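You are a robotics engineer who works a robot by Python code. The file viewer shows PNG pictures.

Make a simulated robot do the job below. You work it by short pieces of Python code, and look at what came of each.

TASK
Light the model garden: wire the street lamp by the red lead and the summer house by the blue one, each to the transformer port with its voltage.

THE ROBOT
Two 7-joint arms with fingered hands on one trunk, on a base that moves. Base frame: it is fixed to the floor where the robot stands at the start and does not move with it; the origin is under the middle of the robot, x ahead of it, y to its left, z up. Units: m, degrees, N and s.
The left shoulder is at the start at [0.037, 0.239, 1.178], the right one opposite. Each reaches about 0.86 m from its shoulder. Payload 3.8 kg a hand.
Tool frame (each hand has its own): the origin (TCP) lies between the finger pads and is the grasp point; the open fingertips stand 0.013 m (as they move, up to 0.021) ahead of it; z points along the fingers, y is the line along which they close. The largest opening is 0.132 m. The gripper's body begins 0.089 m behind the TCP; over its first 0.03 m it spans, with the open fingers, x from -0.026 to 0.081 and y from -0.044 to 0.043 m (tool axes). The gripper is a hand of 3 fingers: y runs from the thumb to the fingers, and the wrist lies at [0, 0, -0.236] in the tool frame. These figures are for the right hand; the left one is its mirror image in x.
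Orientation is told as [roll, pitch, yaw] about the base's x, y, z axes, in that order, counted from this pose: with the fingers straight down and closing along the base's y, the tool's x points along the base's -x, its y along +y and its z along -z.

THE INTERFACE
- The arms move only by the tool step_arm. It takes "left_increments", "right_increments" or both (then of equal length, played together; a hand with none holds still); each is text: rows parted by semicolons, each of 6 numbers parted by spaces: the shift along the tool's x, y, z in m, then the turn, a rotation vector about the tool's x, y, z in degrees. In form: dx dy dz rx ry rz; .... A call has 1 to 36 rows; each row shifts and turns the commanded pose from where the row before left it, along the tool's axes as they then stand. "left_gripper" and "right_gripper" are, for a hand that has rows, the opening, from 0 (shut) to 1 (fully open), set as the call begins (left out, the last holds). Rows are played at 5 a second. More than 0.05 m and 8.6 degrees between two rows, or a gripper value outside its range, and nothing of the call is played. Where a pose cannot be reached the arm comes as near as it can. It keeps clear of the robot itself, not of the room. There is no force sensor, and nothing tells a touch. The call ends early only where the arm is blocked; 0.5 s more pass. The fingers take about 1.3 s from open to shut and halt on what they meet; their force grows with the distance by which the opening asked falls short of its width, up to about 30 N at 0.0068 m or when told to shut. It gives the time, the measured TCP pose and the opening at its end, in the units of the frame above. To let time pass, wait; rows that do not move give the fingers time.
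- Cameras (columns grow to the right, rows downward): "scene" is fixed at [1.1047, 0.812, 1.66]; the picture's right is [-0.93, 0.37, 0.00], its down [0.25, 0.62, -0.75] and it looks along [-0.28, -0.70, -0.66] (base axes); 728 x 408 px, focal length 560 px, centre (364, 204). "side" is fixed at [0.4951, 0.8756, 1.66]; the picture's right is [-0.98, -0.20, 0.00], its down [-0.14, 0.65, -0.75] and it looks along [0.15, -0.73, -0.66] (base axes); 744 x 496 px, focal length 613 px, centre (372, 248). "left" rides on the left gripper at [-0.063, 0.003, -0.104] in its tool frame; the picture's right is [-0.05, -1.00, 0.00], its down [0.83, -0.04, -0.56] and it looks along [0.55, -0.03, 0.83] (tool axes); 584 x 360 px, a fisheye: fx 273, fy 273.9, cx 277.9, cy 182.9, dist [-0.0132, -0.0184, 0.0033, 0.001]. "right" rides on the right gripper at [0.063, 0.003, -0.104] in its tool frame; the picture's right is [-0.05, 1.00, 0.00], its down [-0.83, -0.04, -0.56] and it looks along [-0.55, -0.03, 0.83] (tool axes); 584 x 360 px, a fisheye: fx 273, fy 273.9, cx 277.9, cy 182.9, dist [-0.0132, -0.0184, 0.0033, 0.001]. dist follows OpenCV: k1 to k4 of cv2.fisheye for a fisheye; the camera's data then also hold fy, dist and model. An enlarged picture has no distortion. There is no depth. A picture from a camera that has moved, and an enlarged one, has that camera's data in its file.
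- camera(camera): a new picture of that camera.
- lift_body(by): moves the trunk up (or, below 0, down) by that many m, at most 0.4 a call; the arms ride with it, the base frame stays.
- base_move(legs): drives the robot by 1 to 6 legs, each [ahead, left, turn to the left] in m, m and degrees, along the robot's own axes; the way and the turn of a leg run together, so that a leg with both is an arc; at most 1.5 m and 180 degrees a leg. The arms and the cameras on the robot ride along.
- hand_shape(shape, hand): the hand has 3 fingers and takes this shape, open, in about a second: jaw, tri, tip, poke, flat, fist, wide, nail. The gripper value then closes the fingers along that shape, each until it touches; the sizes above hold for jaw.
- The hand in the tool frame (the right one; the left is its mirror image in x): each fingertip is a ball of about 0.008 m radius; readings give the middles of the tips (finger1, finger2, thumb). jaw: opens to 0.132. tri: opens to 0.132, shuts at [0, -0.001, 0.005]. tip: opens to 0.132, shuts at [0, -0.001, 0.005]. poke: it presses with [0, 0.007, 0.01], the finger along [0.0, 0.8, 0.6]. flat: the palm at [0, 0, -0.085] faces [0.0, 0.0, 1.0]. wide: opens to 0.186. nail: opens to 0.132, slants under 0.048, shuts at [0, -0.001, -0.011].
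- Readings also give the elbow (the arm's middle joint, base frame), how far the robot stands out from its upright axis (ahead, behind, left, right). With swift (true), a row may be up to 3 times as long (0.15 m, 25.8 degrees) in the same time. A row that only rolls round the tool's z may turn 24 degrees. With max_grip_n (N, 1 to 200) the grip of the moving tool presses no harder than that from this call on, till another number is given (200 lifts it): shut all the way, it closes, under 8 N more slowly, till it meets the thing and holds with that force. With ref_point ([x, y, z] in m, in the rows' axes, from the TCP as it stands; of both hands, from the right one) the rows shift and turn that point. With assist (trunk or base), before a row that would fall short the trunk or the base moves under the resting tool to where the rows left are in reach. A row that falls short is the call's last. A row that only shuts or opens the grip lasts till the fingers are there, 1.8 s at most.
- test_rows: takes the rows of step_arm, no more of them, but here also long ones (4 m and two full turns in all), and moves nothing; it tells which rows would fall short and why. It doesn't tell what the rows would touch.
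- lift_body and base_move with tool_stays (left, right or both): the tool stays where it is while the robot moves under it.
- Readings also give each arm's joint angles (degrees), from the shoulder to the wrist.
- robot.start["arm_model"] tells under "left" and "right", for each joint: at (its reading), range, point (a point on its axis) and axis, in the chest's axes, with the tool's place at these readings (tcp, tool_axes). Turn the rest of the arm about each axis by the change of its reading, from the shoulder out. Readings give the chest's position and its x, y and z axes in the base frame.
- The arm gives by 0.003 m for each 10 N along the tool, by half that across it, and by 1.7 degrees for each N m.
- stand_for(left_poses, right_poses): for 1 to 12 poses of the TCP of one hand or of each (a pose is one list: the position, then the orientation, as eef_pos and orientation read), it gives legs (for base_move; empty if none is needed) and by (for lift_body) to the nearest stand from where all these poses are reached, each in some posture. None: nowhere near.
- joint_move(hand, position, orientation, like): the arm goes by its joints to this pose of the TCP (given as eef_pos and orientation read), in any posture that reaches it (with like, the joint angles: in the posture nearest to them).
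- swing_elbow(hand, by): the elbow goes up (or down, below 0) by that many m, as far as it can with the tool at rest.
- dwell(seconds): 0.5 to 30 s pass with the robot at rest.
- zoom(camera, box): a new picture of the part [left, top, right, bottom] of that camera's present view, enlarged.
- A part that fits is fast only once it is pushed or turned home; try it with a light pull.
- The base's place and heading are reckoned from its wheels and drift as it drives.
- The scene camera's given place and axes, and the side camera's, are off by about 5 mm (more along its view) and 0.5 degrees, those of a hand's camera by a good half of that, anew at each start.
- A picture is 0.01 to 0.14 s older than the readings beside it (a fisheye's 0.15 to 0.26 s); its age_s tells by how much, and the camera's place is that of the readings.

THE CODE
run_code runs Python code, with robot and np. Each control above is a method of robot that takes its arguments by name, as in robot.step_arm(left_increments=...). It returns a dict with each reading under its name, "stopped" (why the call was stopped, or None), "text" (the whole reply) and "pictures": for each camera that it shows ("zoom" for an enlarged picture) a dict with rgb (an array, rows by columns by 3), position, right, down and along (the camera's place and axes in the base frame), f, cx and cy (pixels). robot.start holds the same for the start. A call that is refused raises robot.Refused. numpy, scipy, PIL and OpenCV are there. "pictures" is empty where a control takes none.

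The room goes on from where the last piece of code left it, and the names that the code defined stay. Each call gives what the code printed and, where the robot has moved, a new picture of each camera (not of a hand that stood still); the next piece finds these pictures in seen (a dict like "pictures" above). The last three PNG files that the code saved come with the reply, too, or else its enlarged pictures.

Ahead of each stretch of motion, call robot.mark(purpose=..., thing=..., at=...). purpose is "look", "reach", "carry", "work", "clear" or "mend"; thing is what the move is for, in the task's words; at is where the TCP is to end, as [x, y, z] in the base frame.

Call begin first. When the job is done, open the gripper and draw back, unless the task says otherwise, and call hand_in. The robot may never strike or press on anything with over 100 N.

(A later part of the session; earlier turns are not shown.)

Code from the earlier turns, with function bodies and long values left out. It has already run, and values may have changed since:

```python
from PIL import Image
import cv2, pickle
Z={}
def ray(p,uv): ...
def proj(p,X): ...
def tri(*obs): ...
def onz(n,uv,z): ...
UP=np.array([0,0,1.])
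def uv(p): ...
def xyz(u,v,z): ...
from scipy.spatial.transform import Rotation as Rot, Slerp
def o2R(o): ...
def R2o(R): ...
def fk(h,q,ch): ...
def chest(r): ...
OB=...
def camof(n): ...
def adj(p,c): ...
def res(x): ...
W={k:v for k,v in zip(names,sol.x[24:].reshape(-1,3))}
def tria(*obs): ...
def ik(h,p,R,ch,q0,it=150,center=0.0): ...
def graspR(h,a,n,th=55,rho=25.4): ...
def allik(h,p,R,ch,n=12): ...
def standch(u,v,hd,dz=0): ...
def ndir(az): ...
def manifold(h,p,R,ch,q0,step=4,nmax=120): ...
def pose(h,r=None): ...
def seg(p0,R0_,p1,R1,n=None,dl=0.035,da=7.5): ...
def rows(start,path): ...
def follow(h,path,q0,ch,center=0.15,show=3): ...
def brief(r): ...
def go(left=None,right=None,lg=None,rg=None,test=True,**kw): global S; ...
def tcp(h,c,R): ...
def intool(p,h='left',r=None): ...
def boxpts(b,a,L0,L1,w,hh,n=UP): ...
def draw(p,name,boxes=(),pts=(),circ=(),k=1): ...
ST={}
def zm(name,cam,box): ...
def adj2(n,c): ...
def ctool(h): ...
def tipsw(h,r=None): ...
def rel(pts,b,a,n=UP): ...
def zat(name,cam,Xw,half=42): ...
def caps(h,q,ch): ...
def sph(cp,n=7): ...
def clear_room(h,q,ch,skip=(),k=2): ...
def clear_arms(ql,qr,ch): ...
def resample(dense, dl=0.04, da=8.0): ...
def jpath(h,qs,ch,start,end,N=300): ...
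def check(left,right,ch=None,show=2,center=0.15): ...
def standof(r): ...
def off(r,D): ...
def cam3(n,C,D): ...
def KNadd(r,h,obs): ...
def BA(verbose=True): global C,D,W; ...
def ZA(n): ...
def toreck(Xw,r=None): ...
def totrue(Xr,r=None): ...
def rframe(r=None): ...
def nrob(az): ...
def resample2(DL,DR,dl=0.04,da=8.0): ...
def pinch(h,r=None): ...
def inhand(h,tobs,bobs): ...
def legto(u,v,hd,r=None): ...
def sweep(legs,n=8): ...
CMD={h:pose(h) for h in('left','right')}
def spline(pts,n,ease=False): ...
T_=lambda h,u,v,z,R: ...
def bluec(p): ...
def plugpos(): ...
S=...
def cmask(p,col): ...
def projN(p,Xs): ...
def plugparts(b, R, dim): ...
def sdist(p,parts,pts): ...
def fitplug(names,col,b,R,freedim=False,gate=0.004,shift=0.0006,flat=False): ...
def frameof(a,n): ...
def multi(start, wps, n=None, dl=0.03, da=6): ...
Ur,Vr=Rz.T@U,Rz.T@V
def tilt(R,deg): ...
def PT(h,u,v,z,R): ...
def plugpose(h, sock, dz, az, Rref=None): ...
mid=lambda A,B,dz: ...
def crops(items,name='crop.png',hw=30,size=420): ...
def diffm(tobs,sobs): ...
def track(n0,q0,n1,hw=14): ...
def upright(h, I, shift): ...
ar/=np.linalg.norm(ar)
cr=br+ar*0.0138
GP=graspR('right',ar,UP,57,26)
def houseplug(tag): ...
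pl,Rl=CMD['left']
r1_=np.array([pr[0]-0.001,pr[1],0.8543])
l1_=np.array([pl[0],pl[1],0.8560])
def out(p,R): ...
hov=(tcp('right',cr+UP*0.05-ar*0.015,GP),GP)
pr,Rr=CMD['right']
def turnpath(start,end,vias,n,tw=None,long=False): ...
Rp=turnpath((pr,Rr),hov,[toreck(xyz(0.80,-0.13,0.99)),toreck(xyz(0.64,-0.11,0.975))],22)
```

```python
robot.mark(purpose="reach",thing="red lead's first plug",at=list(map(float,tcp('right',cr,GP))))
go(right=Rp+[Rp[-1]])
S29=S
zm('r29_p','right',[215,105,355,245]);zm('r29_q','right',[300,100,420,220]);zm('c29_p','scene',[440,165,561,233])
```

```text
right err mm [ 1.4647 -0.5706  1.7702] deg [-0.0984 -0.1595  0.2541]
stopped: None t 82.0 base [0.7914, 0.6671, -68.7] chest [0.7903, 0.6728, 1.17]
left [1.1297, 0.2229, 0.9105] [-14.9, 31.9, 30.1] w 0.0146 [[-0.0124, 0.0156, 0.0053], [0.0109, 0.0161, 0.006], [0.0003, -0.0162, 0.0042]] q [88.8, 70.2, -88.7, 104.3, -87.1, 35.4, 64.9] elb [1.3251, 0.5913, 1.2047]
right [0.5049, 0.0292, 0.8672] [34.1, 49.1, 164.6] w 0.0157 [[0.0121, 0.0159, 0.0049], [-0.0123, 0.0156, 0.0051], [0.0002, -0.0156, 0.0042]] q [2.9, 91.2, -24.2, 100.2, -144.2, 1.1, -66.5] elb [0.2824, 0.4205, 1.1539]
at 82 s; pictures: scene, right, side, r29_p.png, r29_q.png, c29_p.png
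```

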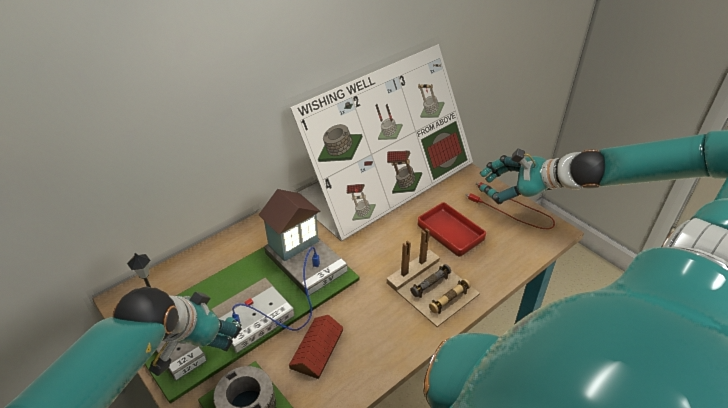

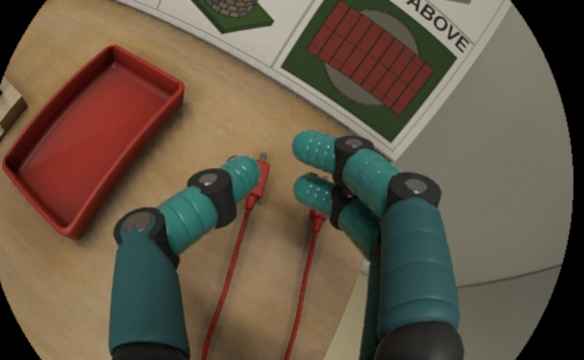

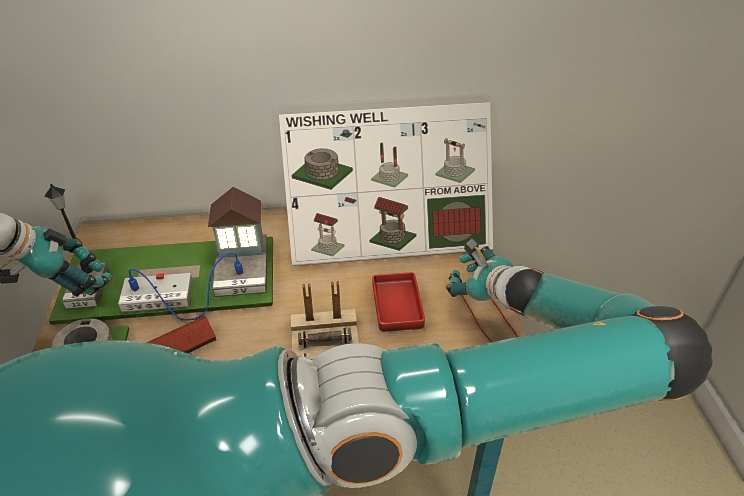

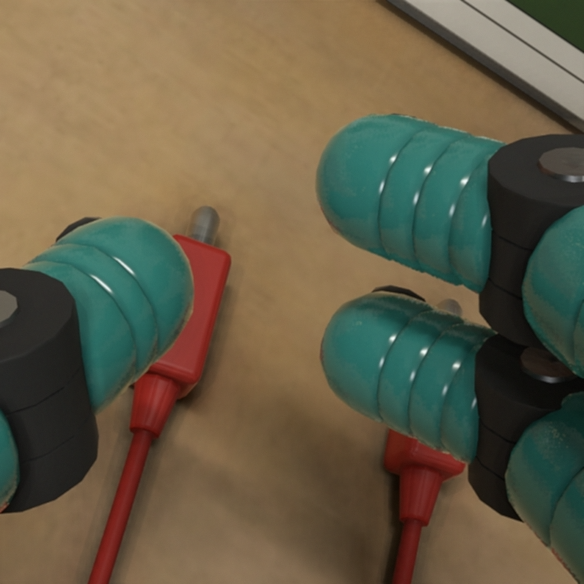

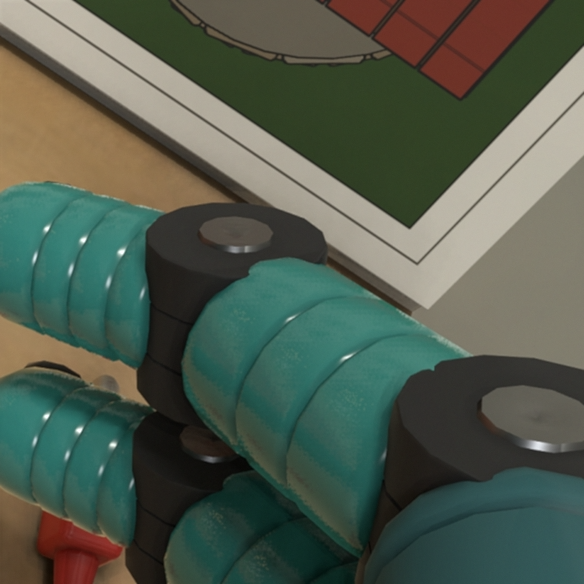

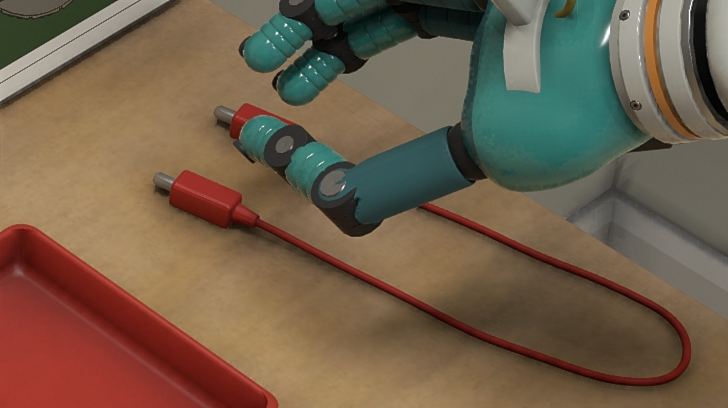

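```python
for k,q in(('r1t',(206,219)),('r1b',(144,431)),('r2b',(413,520))):
    print(k,uv(W[k]),uv(onz(ZA('r29_p'),q,0.8058)),uv(tria(('r29_p',q),OB[k][1])[0]),tria(('r29_p',q),OB[k][1])[1])
zm('s29_p','side',[420,235,544,317])
for X_,o in zip(tipsw('right'),[[('r29_p',(381,178)),('c29_p',(262,52))],[('r29_p',(378,349)),('c29_p',(297,85))],[('r29_p',(128,283)),('c29_p',(260,136))]]):
    p,e=tria(*o);print(uv(totrue(X_)),uv(p),e,proj(ZA('c29_p'),totrue(X_)),proj(ZA('s29_p'),totrue(X_)))
```

```text
r1t [ 0.4896 -0.1787  0.8063] [ 0.4899 -0.1793  0.8058] [ 0.4899 -0.1781  0.807 ] [0.4, 0.4]
r1b [ 0.4799 -0.1381  0.8064] [ 0.4802 -0.1381  0.8058] [ 0.4803 -0.1377  0.8072] [0.1, 0.1]
r2b [ 0.4311 -0.1496  0.8064] [ 0.4311 -0.1499  0.8058] [ 0.4318 -0.1493  0.8075] [0.1, 0.1]
[ 0.4772 -0.1518  0.8795] [ 0.477  -0.1508  0.8804] [0.2, 0.2] [258.8202  52.0417] [257.4518 144.3828]
[ 0.4643 -0.1428  0.8609] [ 0.4647 -0.1415  0.8638] [0.3, 0.3] [293.0771  88.0398] [298.2899 203.7855]
[ 0.4964 -0.1329  0.8593] [ 0.4947 -0.133   0.8604] [0.0, 0.0] [256.6884 140.0787] [205.0737 237.1319]
at 82 s; pictures: s29_p.png
```

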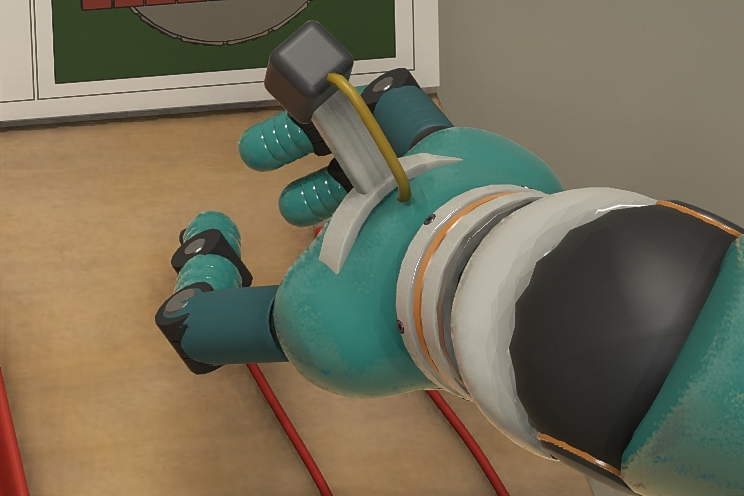

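```python
br=toreck(onz(ZA('r29_p'),(144,431),0.8058));ar=toreck(onz(ZA('r29_p'),(206,219),0.8058))-br;ar/=np.linalg.norm(ar)
cr=br+ar*0.014;cr[2]=0.8082;GP=graspR('right',ar,UP,57,26)
corr=-np.array([0.0008,-0.0003,0])
p1=tcp('right',cr+UP*0.02-ar*0.002,GP)+corr;p2=tcp('right',cr,GP)+corr
go(right=seg(*CMD['right'],p1,GP,n=2)+seg(p1,GP,p2+UP*0.004,GP,n=2)+[(p2,GP)]*3)
print(rel(tipsw('right'),br,ar))
S30=S
zm('r30_p','right',[215,105,355,245]);zm('c30_p','scene',[440,165,561,233])
```

```text
right err mm [0.8507 1.1974 1.5702] deg [ 0.0273 -0.1948  0.358 ]
stopped: None t 83.7 base [0.7914, 0.6671, -68.7] chest [0.7903, 0.673, 1.17]
left [1.1297, 0.2232, 0.9101] [-14.8, 31.9, 30.1] w 0.0146 [[-0.0124, 0.0156, 0.0053], [0.0109, 0.0161, 0.006], [0.0003, -0.0162, 0.0042]] q [88.8, 70.2, -88.7, 104.3, -87.1, 35.4, 64.8] elb [1.3251, 0.5913, 1.2047]
right [0.5119, 0.0185, 0.8172] [33.9, 49.1, 164.4] w 0.0149 [[0.0121, 0.0159, 0.0049], [-0.0123, 0.0156, 0.0051], [0.0005, -0.015, 0.0035]] q [11.6, 83.4, -33.4, 93.2, -146.1, 0.3, -70.0] elb [0.292, 0.408, 1.1123]
[[ 25.4919  -5.9149  23.6893]
 [ 13.7353 -16.357    5.0282]
 [ 11.1474  16.7439   4.3982]]
at 84 s; pictures: scene, right, side, r30_p.png, c30_p.png
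```

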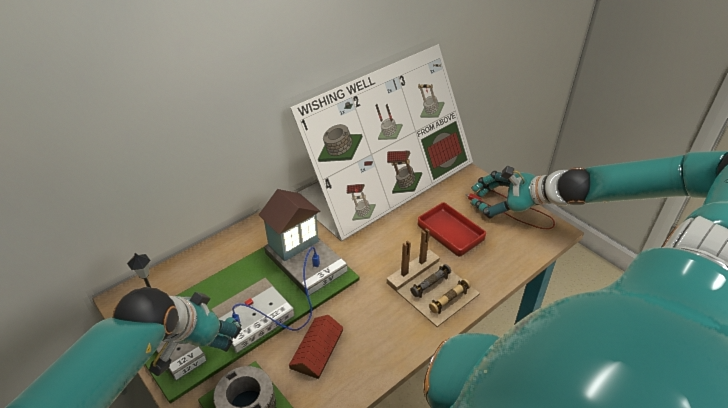

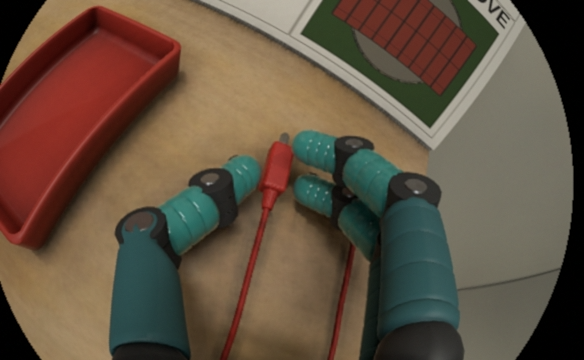

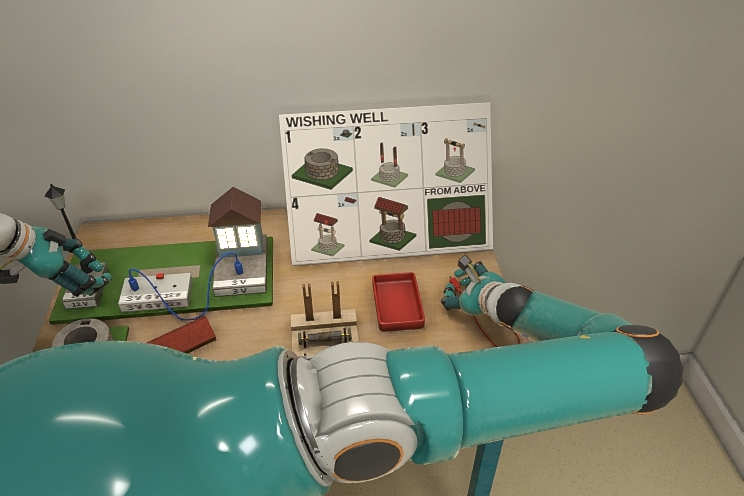

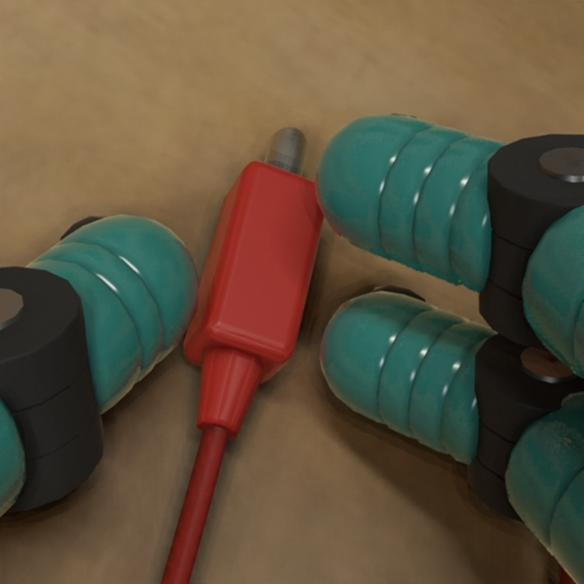

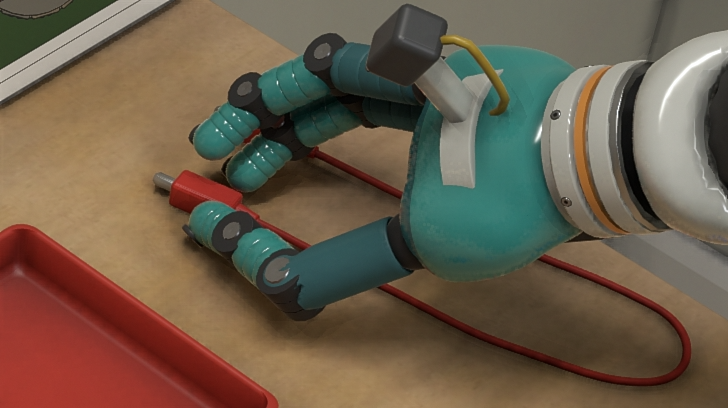

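```python
p0,Rc=CMD['right']
p1=p0+ar*0.0014-UP*0.0012;p2=p0+ar*0.0014-UP*0.0028
go(right=[(p1,Rc),(p2,Rc)])
go(right=[(p2,Rc)]*4,rg=0.0,max_grip_n=7.5)
print(rel(tipsw('right'),br,ar))
S31=S
zm('r31_p','right',[215,105,355,245]);zm('c31_p','scene',[440,165,561,233])
```

```text
right err mm [1.5028 0.6809 4.9702] deg [-0.0625 -0.2733  0.4825]
stopped: None t 84.4 base [0.7914, 0.6671, -68.7] chest [0.7904, 0.6733, 1.17]
left [1.1301, 0.2229, 0.9104] [-14.8, 31.9, 30.1] w 0.0146 [[-0.0124, 0.0156, 0.0053], [0.0109, 0.0161, 0.006], [0.0003, -0.0162, 0.0042]] q [88.8, 70.2, -88.7, 104.3, -87.1, 35.4, 64.8] elb [1.3251, 0.5913, 1.2047]
right [0.5133, 0.0168, 0.8178] [34.0, 49.2, 164.6] w 0.015 [[0.0121, 0.0159, 0.0049], [-0.0123, 0.0156, 0.0051], [0.0005, -0.015, 0.0035]] q [12.3, 83.3, -34.2, 92.8, -146.0, -0.1, -70.0] elb [0.2968, 0.4045, 1.1087]
right err mm [ 0.9028 -1.0191  4.3702] deg [-0.3152 -0.2022 -0.0196]
stopped: None t 86.0 base [0.7914, 0.6671, -68.7] chest [0.7905, 0.6729, 1.17]
left [1.1302, 0.2226, 0.9107] [-14.9, 31.9, 30.1] w 0.0146 [[-0.0124, 0.0156, 0.0053], [0.0109, 0.0161, 0.006], [0.0003, -0.0162, 0.0042]] q [88.8, 70.3, -88.7, 104.3, -87.1, 35.4, 64.8] elb [1.3251, 0.5913, 1.2047]
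right [0.5127, 0.0151, 0.8172] [34.4, 49.2, 164.4] w 0.0038 [[0.0119, 0.0025, 0.0029], [-0.0114, 0.0128, 0.0052], [-0.0003, -0.0089, 0.0027]] q [11.5, 82.4, -32.8, 92.8, -146.3, 0.8, -70.4] elb [0.2939, 0.4082, 1.108]
[[ 23.7268   4.8499  19.7676]
 [ 16.8009 -14.6187   4.692 ]
 [ 14.9538   9.7516   6.4317]]
at 86 s; pictures: scene, right, side, r31_p.png, c31_p.png
```

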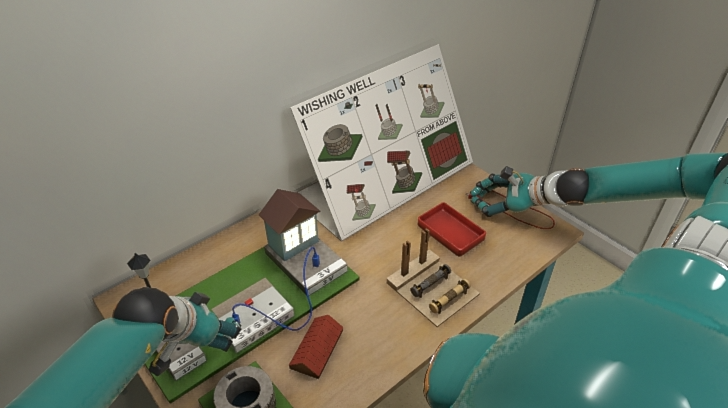

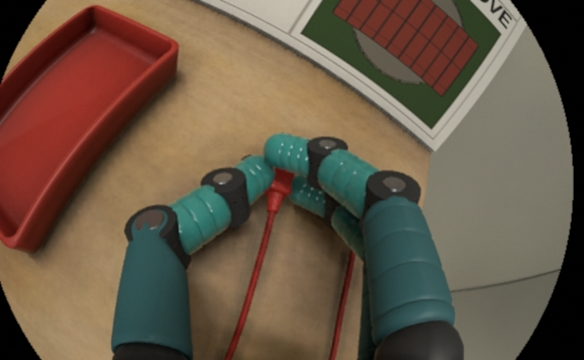

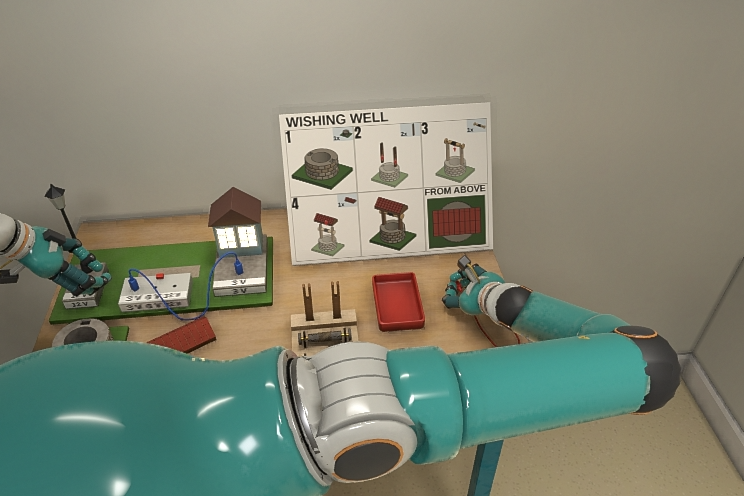

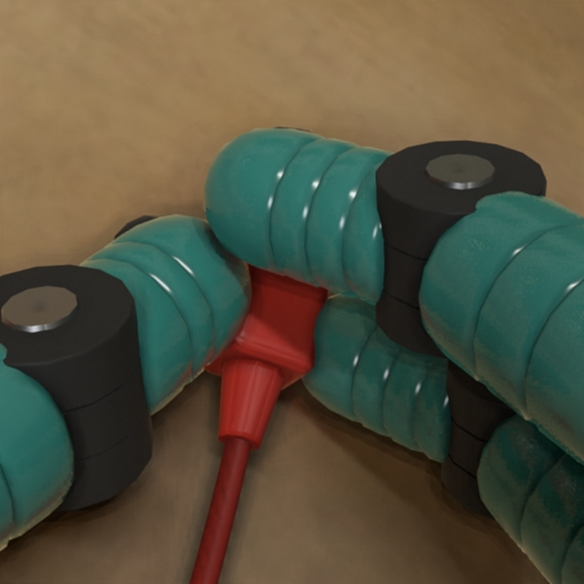

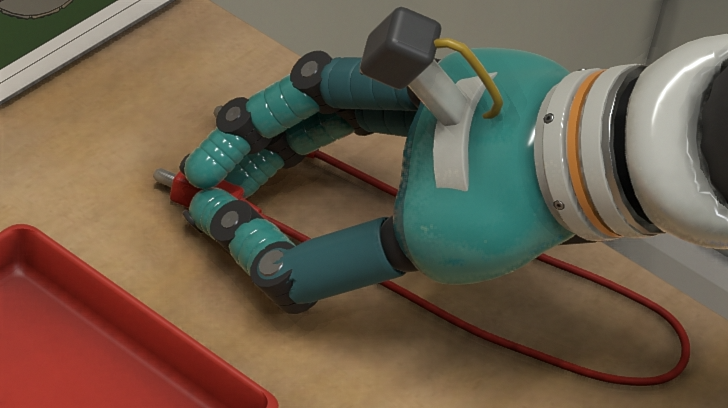

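```python
zm('r31_t','right',[90,130,280,320]);zm('c31_t','scene',[455,180,546,231])
print(tipsw('right'))
```

```text
[[0.5199 0.0092 0.8256]
 [0.4998 0.0047 0.8105]
 [0.5194 0.0193 0.8122]]
at 86 s; pictures: r31_t.png, c31_t.png
```

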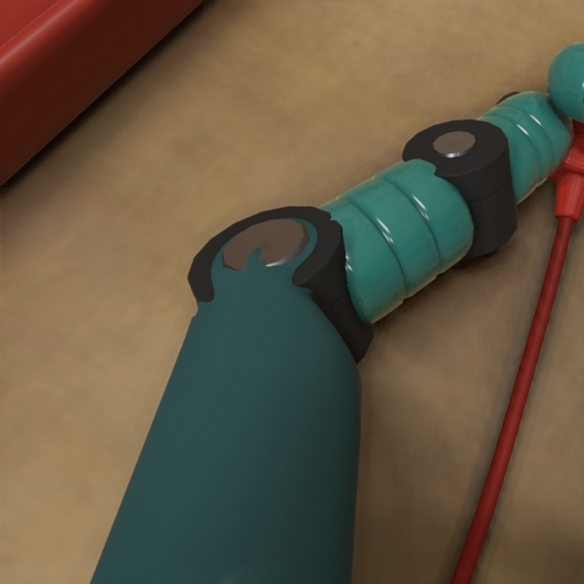

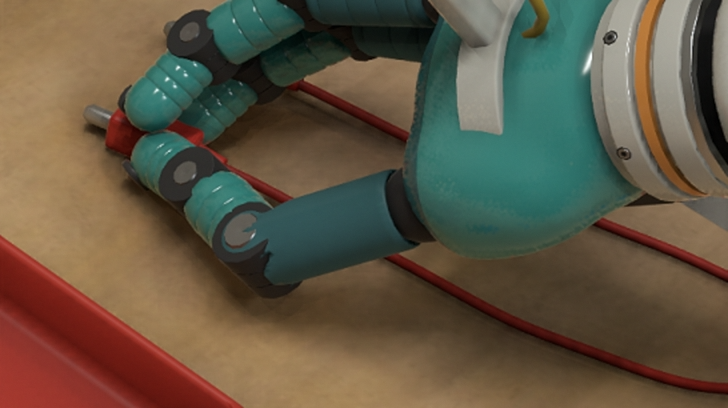

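```python
for k,o in dict(last=[('r31_t',(454,143)),('c31_t',(185,172))],mid=[('r31_t',(265,244)),('c31_t',(242,228))],boot=[('r31_p',(238,438)),('c31_t',(226,163))],thumb=[('r31_p',(186,280)),('c31_t',(155,155))],f1=[('r31_p',(270,192)),('c31_t',(150,106))]).items():
    p,e=tria(*o);print(k,uv(p),intool(toreck(p),'right')*1000,e)
R=pose('right')[1];print('up in tool',R.T@UP)
print(onz(ZA('r31_p'),(238,438),0.8058),onz(ZA('r30_p'),(216,428),0.8058),tria(('r30_p',(216,428)),OB['r1b'][1]),tria(('r30_p',(288,143)),OB['r1t'][1]),tria(('r30_p',(288,143)),('r29_p',(206,219))),tria(('r30_p',(216,428)),('r29_p',(144,431))))
```

```text
last [ 0.505  -0.1328  0.8255] [  9.6209 -21.4287 -16.5637] [0.1, 0.1]
mid [ 0.5182 -0.1022  0.833 ] [ 11.0041 -42.7991 -43.2201] [0.1, 0.1]
boot [ 0.479  -0.1377  0.8107] [-13.7503  -3.3838  -9.6173] [0.3, 0.3]
thumb [ 0.4936 -0.1514  0.8126] [ 0.6035 -8.7552  3.4345] [0.3, 0.3]
f1 [ 0.4911 -0.1583  0.826 ] [11.9612  1.3069  1.3872] [0.4, 0.4]
up in tool [ 0.757   0.3692 -0.5391]
[0.4979 0.0215 0.8058] [0.501  0.0244 0.8058] (array([0.5009, 0.0262, 0.8096]), [0.3, 0.3]) (array([ 0.5229, -0.008 ,  0.8098]), [0.4, 0.4]) (array([ 0.5233, -0.0135,  0.8029]), [1.2, 1.2]) (array([0.5006, 0.016 , 0.7851]), [0.7, 0.7])
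at 86 s; pictures: none, as the robot has not moved
```

```python
for n,qt,qb,h in(('r29_p',(206,219),(144,431),'right'),('r30_p',(288,144),(216,428),'right'),('r7_tips',(307,156),(235,437),'right'),('l2_tips',(265,132),(335,406),'left'),('l1_plug',(176,171),(246,421),'left'),('r6_tips',(193,175),(122,398),'right')):
    p=ZA(n);L=np.linalg.norm(onz(p,qt,0.8058)-onz(p,qb,0.8058));H_=p['position'][2]-0.8058
    print(n,'len',round(L*1000,2),'-> axis z',round(p['position'][2]-H_*0.0415/L,4),'tcp z',ST[n][h+'_eef_pos'][2])
ims=[Z['l3_tips']['rgb'][:,::-1],Z['r8_tips']['rgb'],Z['r31_p']['rgb']]
Image.fromarray(np.hstack([cv2.resize(np.ascontiguousarray(i[130:470,130:420]),None,fx=1.6,fy=1.6,interpolation=cv2.INTER_CUBIC) for i in ims])).save('cmp.png')
```

```text
r29_p len 42.36 -> axis z 0.8092 tcp z 0.8672
r30_p len 42.23 -> axis z 0.8079 tcp z 0.8172
r7_tips len 42.22 -> axis z 0.8078 tcp z 0.8183
l2_tips len 41.7 -> axis z 0.8064 tcp z 0.8196
l1_plug len 41.82 -> axis z 0.8072 tcp z 0.8764
r6_tips len 42.6 -> axis z 0.8099 tcp z 0.8562
at 86 s; pictures: cmp.png
```

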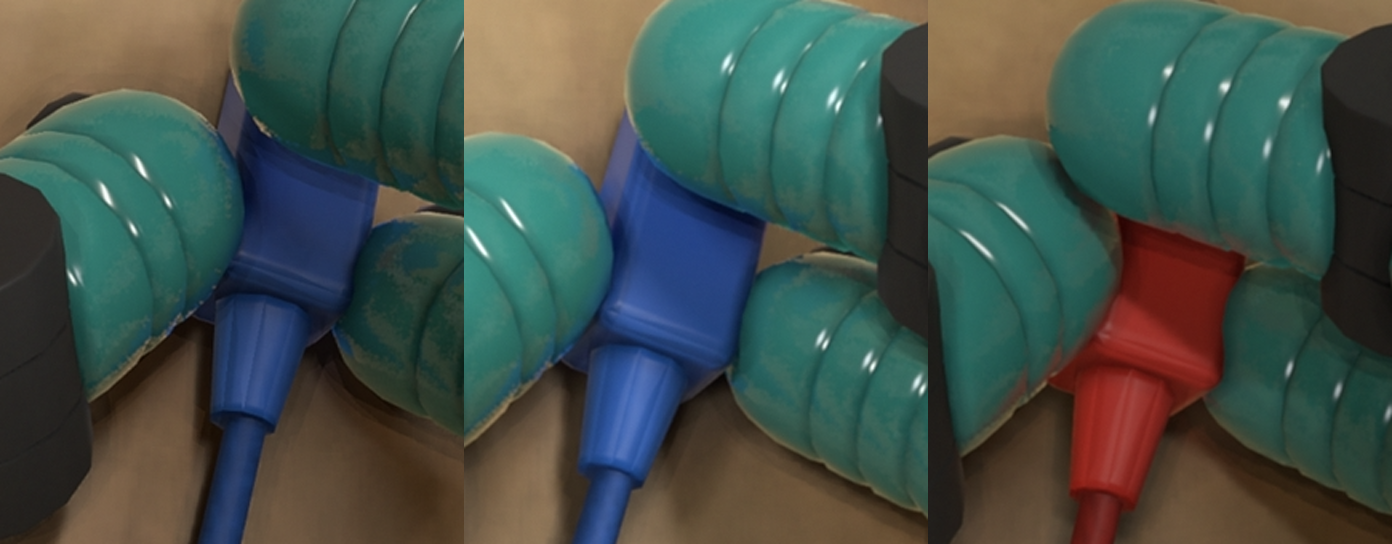

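```python
def cr_(n):
    im=Z[n]['rgb'];im=im[:,::-1] if n[0]=='l' else im
    y0=200 if n[0]=='l' else 228;x0=200 if n[0]=='l' else 160
    im=np.ascontiguousarray(im[y0:y0+220,x0:x0+200]).astype(float);im=np.clip(im/np.percentile(im,99)*255,0,255)
    im=(255*(im/255)**0.7).astype(np.uint8);im=cv2.resize(im,None,fx=2,fy=2,interpolation=cv2.INTER_CUBIC);cv2.putText(im,n,(5,25),0,0.8,(255,255,0),2);return im
Image.fromarray(np.vstack([np.hstack([cr_(n) for n in r_]) for r_ in(['l3_tips','l4_tips','l10_tips','l11_tips'],['r8_tips','r9_tips','r10_tips','r31_p'])])).save('cmp.png')
```

```text
at 86 s; pictures: cmp.png
```

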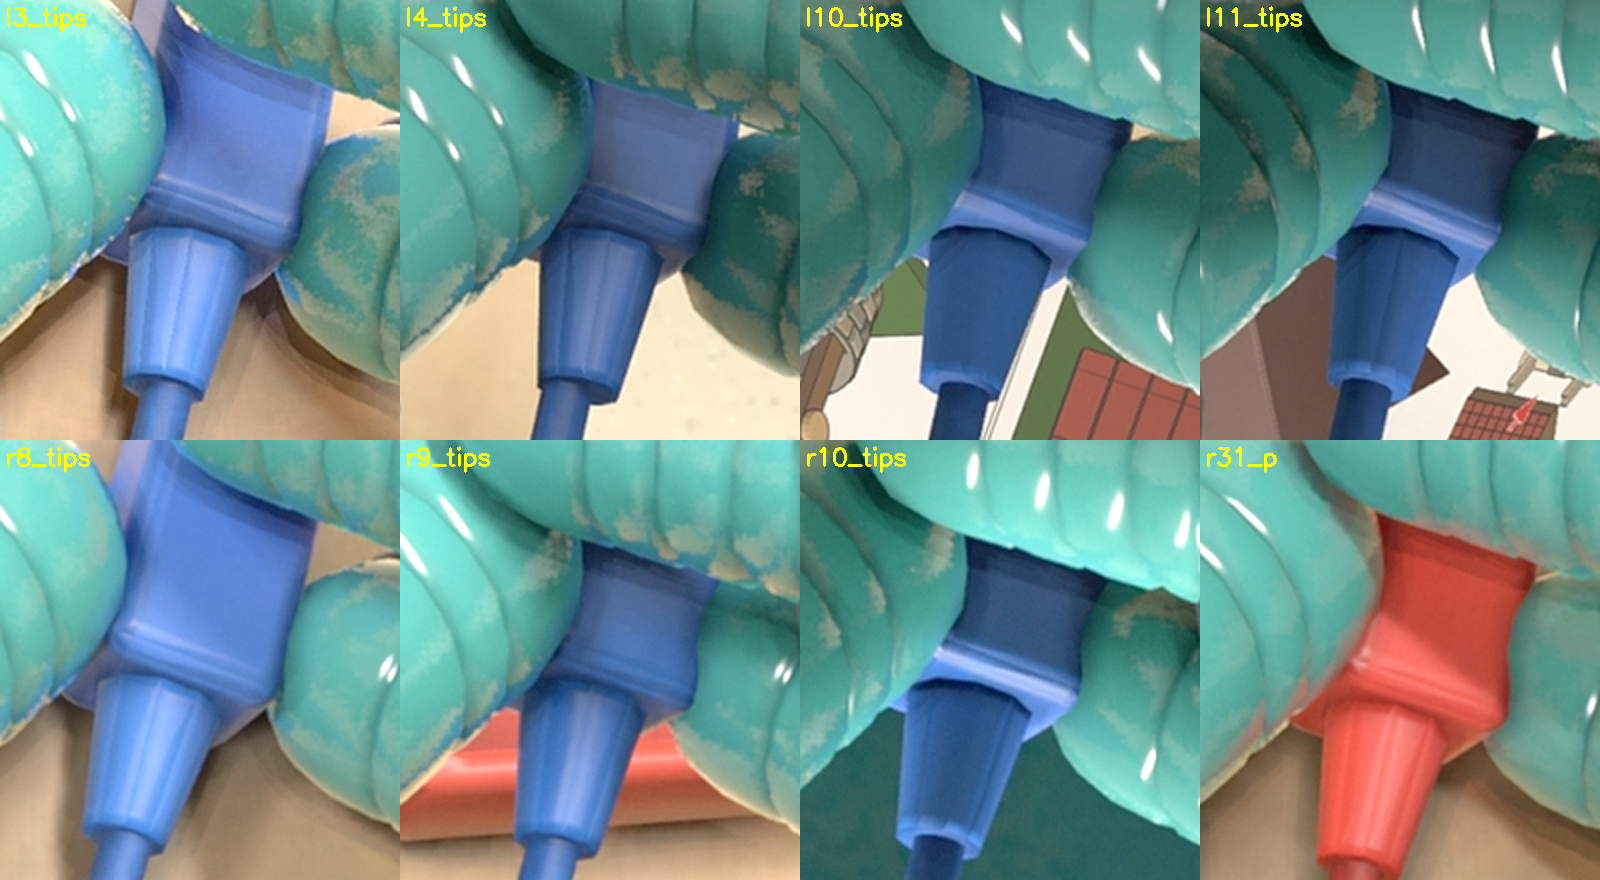

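```python
p2,Rc=CMD['right'];p3=p2+UP*0.001
go(right=[(p3,Rc)]*4,rg=0.0235,max_grip_n=20)
print(rel(tipsw('right'),br,ar))
S32=S
zm('r32_p','right',[215,105,355,245]);zm('c32_t','scene',[455,180,546,231])
```

```text
right err mm [-0.3972 -1.2191  3.0702] deg [-0.0991 -0.1591  0.107 ]
stopped: None t 87.2 base [0.7914, 0.6671, -68.7] chest [0.7904, 0.6728, 1.17]
left [1.1301, 0.2225, 0.9106] [-14.9, 31.9, 30.1] w 0.0146 [[-0.0124, 0.0156, 0.0053], [0.0109, 0.0161, 0.006], [0.0003, -0.0162, 0.0042]] q [88.8, 70.3, -88.7, 104.3, -87.1, 35.4, 64.8] elb [1.3251, 0.5913, 1.2047]
right [0.5114, 0.0149, 0.8169] [34.1, 49.1, 164.3] w 0.0038 [[0.0119, 0.0025, 0.0029], [-0.0122, 0.0141, 0.0062], [-0.0001, -0.0094, 0.0028]] q [11.3, 82.5, -32.7, 92.9, -146.3, 0.9, -70.4] elb [0.2934, 0.4091, 1.1086]
[[ 23.2249   3.6521  19.4401]
 [ 17.0502 -17.3279   3.6929]
 [ 14.4548   9.0899   6.0559]]
at 87 s; pictures: scene, side, r32_p.png, c32_t.png
```

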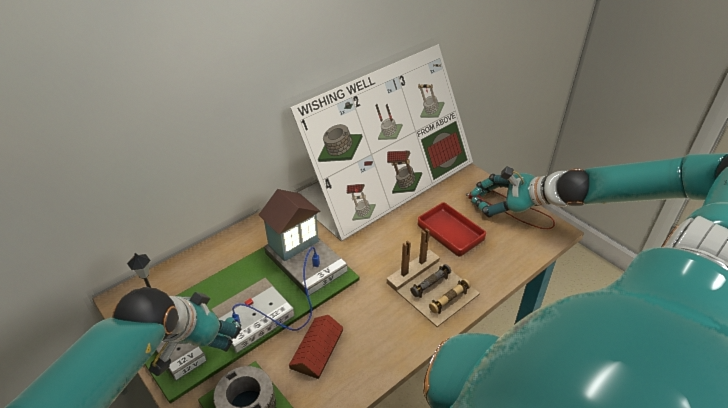

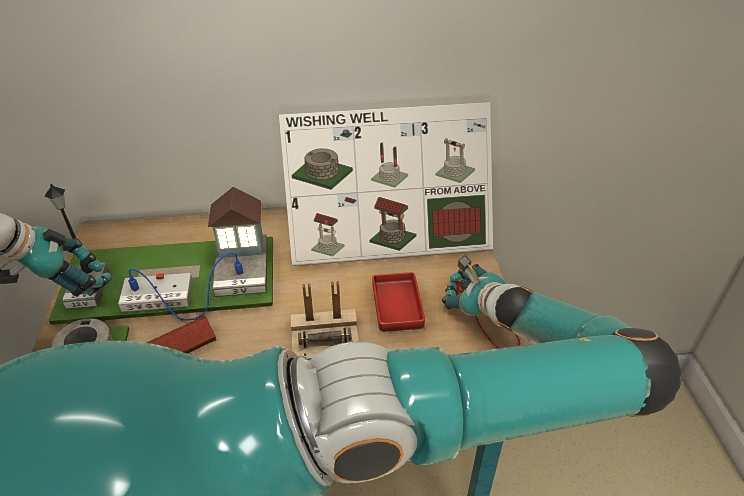

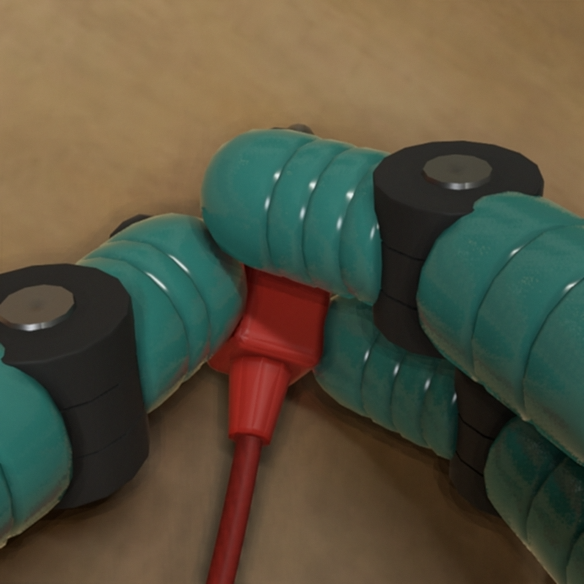

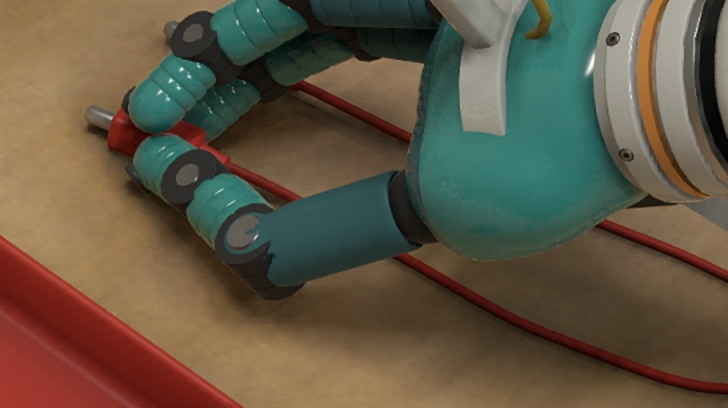

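```python
p3,Rc=CMD['right']
go(right=[(p3,Rc)]*2,rg=0.0,max_grip_n=10)
zm('r33_p','right',[215,105,355,245])
pm=pose('right')[0]
robot.mark(purpose="carry",thing="red lead",at=list(map(float,toreck(xyz(1.05,-0.09,1.26)))))
p4=np.array([p3[0],p3[1],pm[2]+0.006]);p5=p4+UP*0.075+Vr*0.02
go(right=[(p4,Rc)]+seg(p4,Rc,p5,Rc,n=4))
S34=S
zm('r34_p','right',[215,105,355,245])
Image.fromarray(np.hstack([cr_(n) for n in['r31_p','r33_p','r34_p']])).save('cmp.png')
```

```text
right err mm [-0.4972 -1.4191  3.0702] deg [-0.1983 -0.0271 -0.0438]
stopped: None t 87.9 base [0.7914, 0.6671, -68.7] chest [0.7904, 0.6729, 1.17]
left [1.13, 0.2226, 0.9105] [-14.8, 31.9, 30.1] w 0.0146 [[-0.0124, 0.0156, 0.0053], [0.0109, 0.0161, 0.006], [0.0003, -0.0162, 0.0042]] q [88.8, 70.3, -88.7, 104.3, -87.1, 35.4, 64.8] elb [1.3251, 0.5913, 1.2047]
right [0.5113, 0.0147, 0.8169] [34.3, 49.0, 164.3] w 0.0022 [[0.0122, 0.0021, 0.0028], [-0.0122, 0.0141, 0.0062], [0.001, -0.0086, 0.003]] q [11.3, 82.5, -32.6, 92.9, -146.4, 0.9, -70.4] elb [0.2934, 0.4091, 1.1086]
right err mm [-0.678   0.2732  1.2   ] deg [-0.009  -0.0807 -0.1175]
stopped: None t 89.5 base [0.7914, 0.6671, -68.7] chest [0.7902, 0.6724, 1.17]
left [1.1298, 0.2231, 0.9106] [-14.8, 31.9, 30.1] w 0.0146 [[-0.0124, 0.0156, 0.0053], [0.0109, 0.0161, 0.006], [0.0003, -0.0162, 0.0042]] q [88.8, 70.3, -88.7, 104.3, -87.1, 35.4, 64.8] elb [1.3251, 0.5913, 1.2047]
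right [0.5046, 0.0353, 0.8991] [34.0, 49.0, 164.0] w 0.0025 [[0.0122, 0.0042, 0.005], [-0.0111, 0.0132, 0.006], [-0.0008, -0.0083, 0.0033]] q [-5.9, 95.2, -13.9, 104.4, -141.5, 2.7, -65.5] elb [0.2793, 0.4303, 1.1814]
at 89 s; pictures: scene, right, side, r33_p.png, r34_p.png, cmp.png
```

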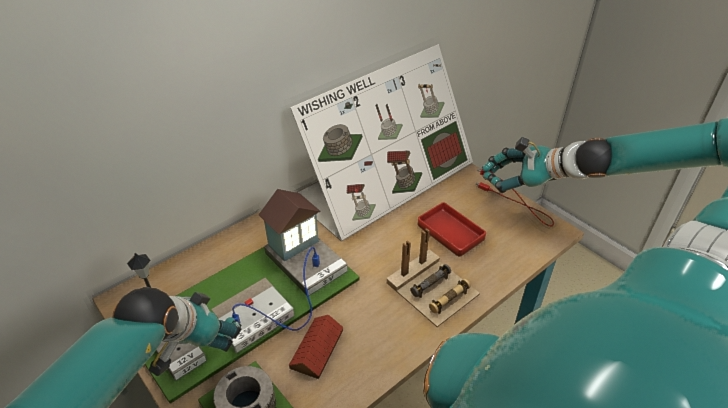

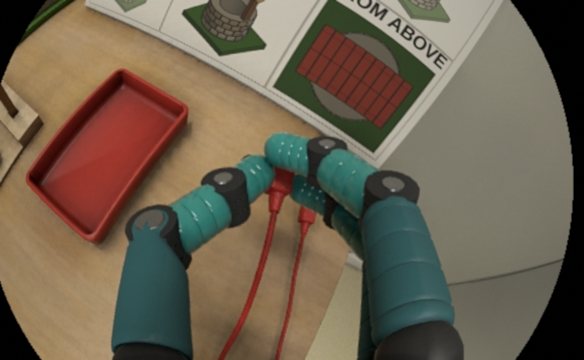

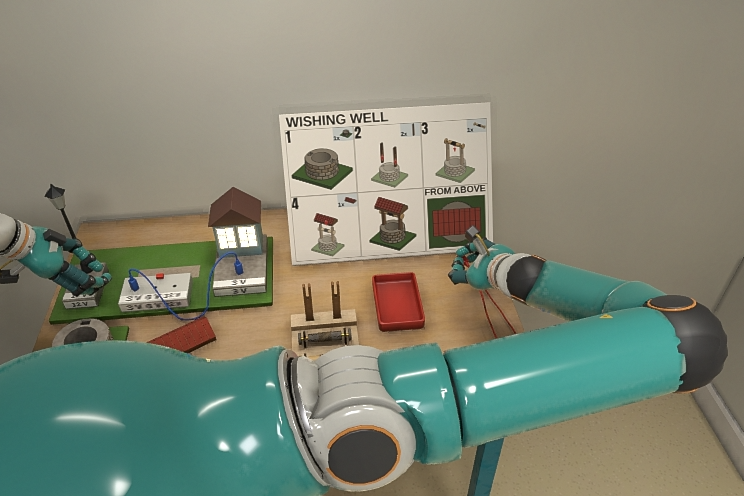

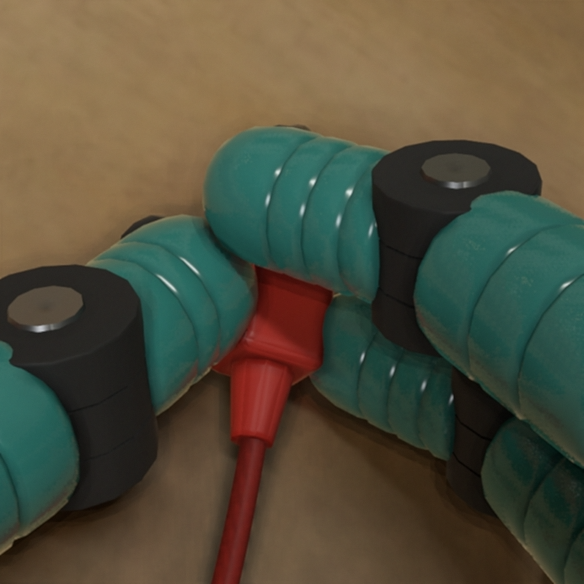

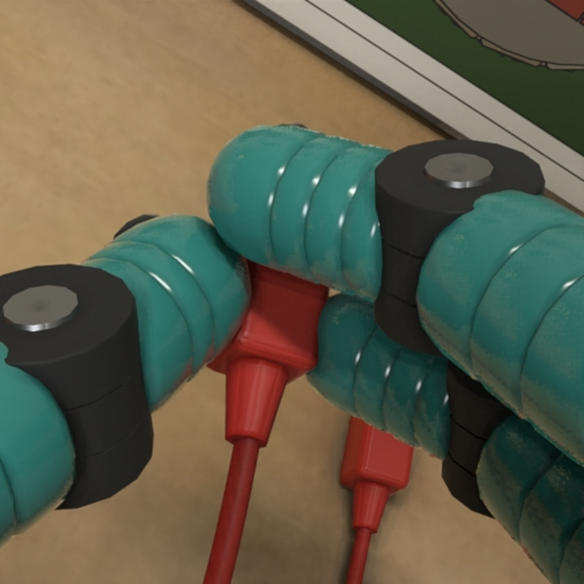

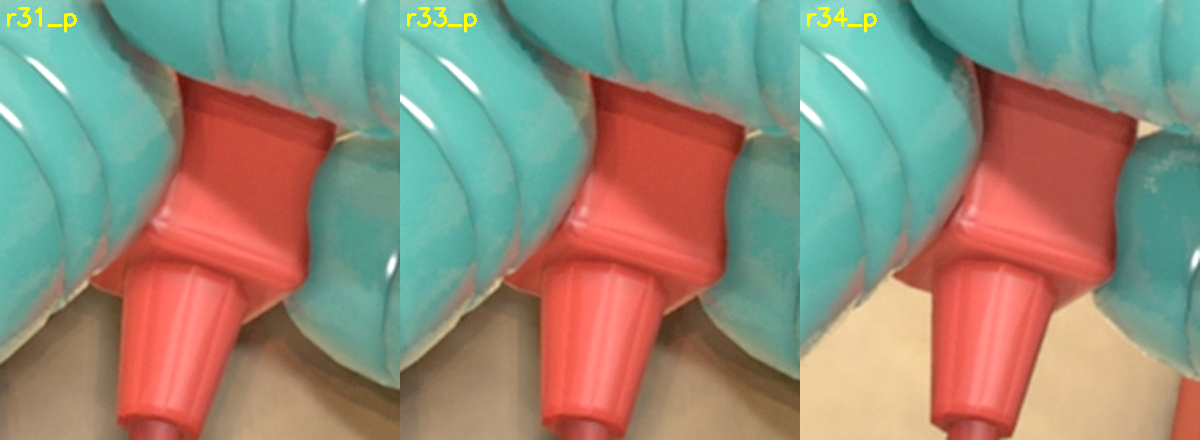

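```python
GR=graspR('right',-UP,ndir(-40),57,26)
pr,Rr=CMD['right'];endR=PT('right',1.05,-0.085,1.265,GR)
vias=[toreck(xyz(*p)) for p in[(0.465,-0.09,1.04),(0.47,-0.07,1.17),(0.56,-0.06,1.255),(0.80,-0.06,1.28)]]
from scipy.interpolate import make_interp_spline
pts=np.array([pr]+vias+[endR[0]]);d=np.concatenate([[0],np.cumsum(np.linalg.norm(np.diff(pts,axis=0),axis=1))]);f=make_interp_spline(d/d[-1],pts,k=3)
n=34;t=np.arange(1,n+1)/n
s_=np.interp(t,[0,0.15,0.45,0.75,0.9,1],[0,0.13,0.43,0.83,0.97,1]);rv=Rot.from_matrix(Rr.T@GR).as_rotvec();print(np.degrees(rv))
Rp=[(f(a_),Rr@Rot.from_rotvec(rv*min(1,t_/0.72)).as_matrix()) for a_,t_ in zip(s_,t)]
print(max(np.linalg.norm(Rp[i+1][0]-Rp[i][0]) for i in range(n-1)))
GL=graspR('left',-UP,ndir(48),57,28.5)
Lp=[CMD['left']]*14+seg(*CMD['left'],*PT('left',1.175,-0.085,0.99,GL),n=8)
Q=check(Lp,Rp,show=3)
print(np.array([uv(totrue(p+R@ctool('right'))) for p,R in Rp])[::3])
print(robot.test_rows(right_increments=rows(CMD['right'],Rp))['text'])
```

```text
[-18.1181 -38.332  155.6671]
0.036392435519986825
0 arms (361, 'upper', 'upper') L [ 86.  70. -85. 105. -89.  37.  65.] 0.0 [(44, 'lantern', 'th'), (44, 'well', 'f2')] R [ -16.   94.    0.  108. -122.    9.  -79.] 0.0 [(87, 'tray', 'th2'), (98, 'table', 'g2')]
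3 arms (361, 'upper', 'upper') L [ 81.  70. -78. 104. -91.  41.  65.] 0.0 [(44, 'lantern', 'th'), (44, 'well', 'f2')] R [ -23.   83.   28.  114. -107.   36.  -79.] 0.0 [(150, 'tray', 'th2'), (158, 'table', 'g2')]
6 arms (362, 'upper', 'upper') L [ 78.  70. -74. 104. -92.  43.  65.] 0.0 [(44, 'lantern', 'th'), (44, 'well', 'f2')] R [-19.  81.  43. 114. -99.  59. -65.] 0.0 [(226, 'tray', 'g2'), (233, 'table', 'g2')]
9 arms (362, 'upper', 'upper') L [ 77.  69. -72. 104. -93.  44.  65.] 0.0 [(44, 'lantern', 'th'), (44, 'well', 'f2')] R [-16.  88.  53. 108. -89.  74. -46.] 0.0 [(283, 'poster3', 'f2'), (285, 'poster4', 'f2')]
12 arms (362, 'upper', 'upper') L [ 76.  69. -71. 104. -93.  44.  65.] 0.0 [(44, 'lantern', 'th'), (44, 'well', 'f2')] R [-14.  99.  59. 102. -80.  84. -24.] 0.0 [(324, 'poster4', 'th2'), (324, 'poster5', 'th2')]
15 arms (362, 'upper', 'upper') L [ 76.  73. -69. 110. -93.  46.  66.] 0.0 [(53, 'well', 'f2'), (55, 'lantern', 'th')] R [ -6. 110.  55.  99. -70.  88.   2.] 0.0 [(352, 'poster5', 'th2'), (358, 'poster4', 'th2')]
18 arms (362, 'upper', 'upper') L [ 77.  80. -67. 117. -91.  49.  67.] 0.0 [(80, 'well', 'f2'), (83, 'lantern', 'th')] R [ -0. 125.  47.  99. -56.  82.  29.] 0.0 [(364, 'posts', 'g2'), (368, 'poster5', 'th2')]
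21 arms (362, 'upper', 'upper') L [ 77.  87. -63. 122. -87.  51.  66.] 0.0 [(110, 'well', 'f2'), (111, 'lantern', 'th')] R [ -8. 136.  55. 100. -48.  73.  55.] 0.0 [(358, 'posts', 'f2'), (366, 'poster5', 'th2')]
24 arms (311, 'box', 'g2') L [ 76.  87. -62. 122. -88.  51.  66.] 0.0 [(110, 'well', 'f2'), (111, 'lantern', 'th')] R [-20. 146.  68.  99. -49.  65.  82.] 0.0 [(349, 'house', 'th2'), (358, 'posts', 'f2')]
27 arms (306, 'box', 'g2') L [ 75.  87. -61. 122. -88.  52.  66.] 0.0 [(110, 'well', 'f2'), (111, 'lantern', 'th')] R [-30. 147.  82.  95. -57.  66.  93.] 0.078 [(357, 'wall', 'th'), (358, 'house', 'th2')]
30 arms (329, 'box', 'g2') L [ 75.  86. -61. 122. -88.  52.  66.] 0.0 [(110, 'well', 'f2'), (111, 'lantern', 'th')] R [-32. 147.  85.  91. -60.  65.  98.] 0.16 [(342, 'wall', 'th'), (363, 'poster5', 'th2')]
33 arms (339, 'box', 'g2') L [ 74.  86. -60. 122. -88.  52.  66.] 0.0 [(110, 'well', 'f2'), (111, 'lantern', 'th')] R [-32. 147.  86.  90. -61.  65. 100.] 0.189 [(337, 'wall', 'th'), (366, 'poster5', 'th2')]
[[ 0.4843 -0.1243  0.909 ]
 [ 0.4773 -0.1034  0.9725]
 [ 0.464  -0.0864  1.0495]
 [ 0.4637 -0.0738  1.1295]
 [ 0.4978 -0.0656  1.1986]
 [ 0.5687 -0.0605  1.2516]
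 [ 0.6702 -0.0588  1.2805]
 [ 0.777  -0.0619  1.281 ]
 [ 0.8846 -0.0688  1.2692]
 [ 0.9637 -0.0754  1.2616]
 [ 1.0281 -0.0823  1.2623]
 [ 1.05   -0.085   1.265 ]]
right hand would fall short: row 26, 27, 28, 29, 30, 31, 32, 33, 34 (row 26: joint 2 at its end (1 is at the shoulder); short by 0.012 m and 0.0 degrees; another posture of the arm reaches the last pose; with assist the robot looks for a place from which the rows are in reach)
right fingertips at the last pose, as now bent (base frame): [[1.009, 0.268, 1.258], [1.032, 0.275, 1.266], [1.017, 0.255, 1.268]]
at 89 s; pictures: scene, side
```

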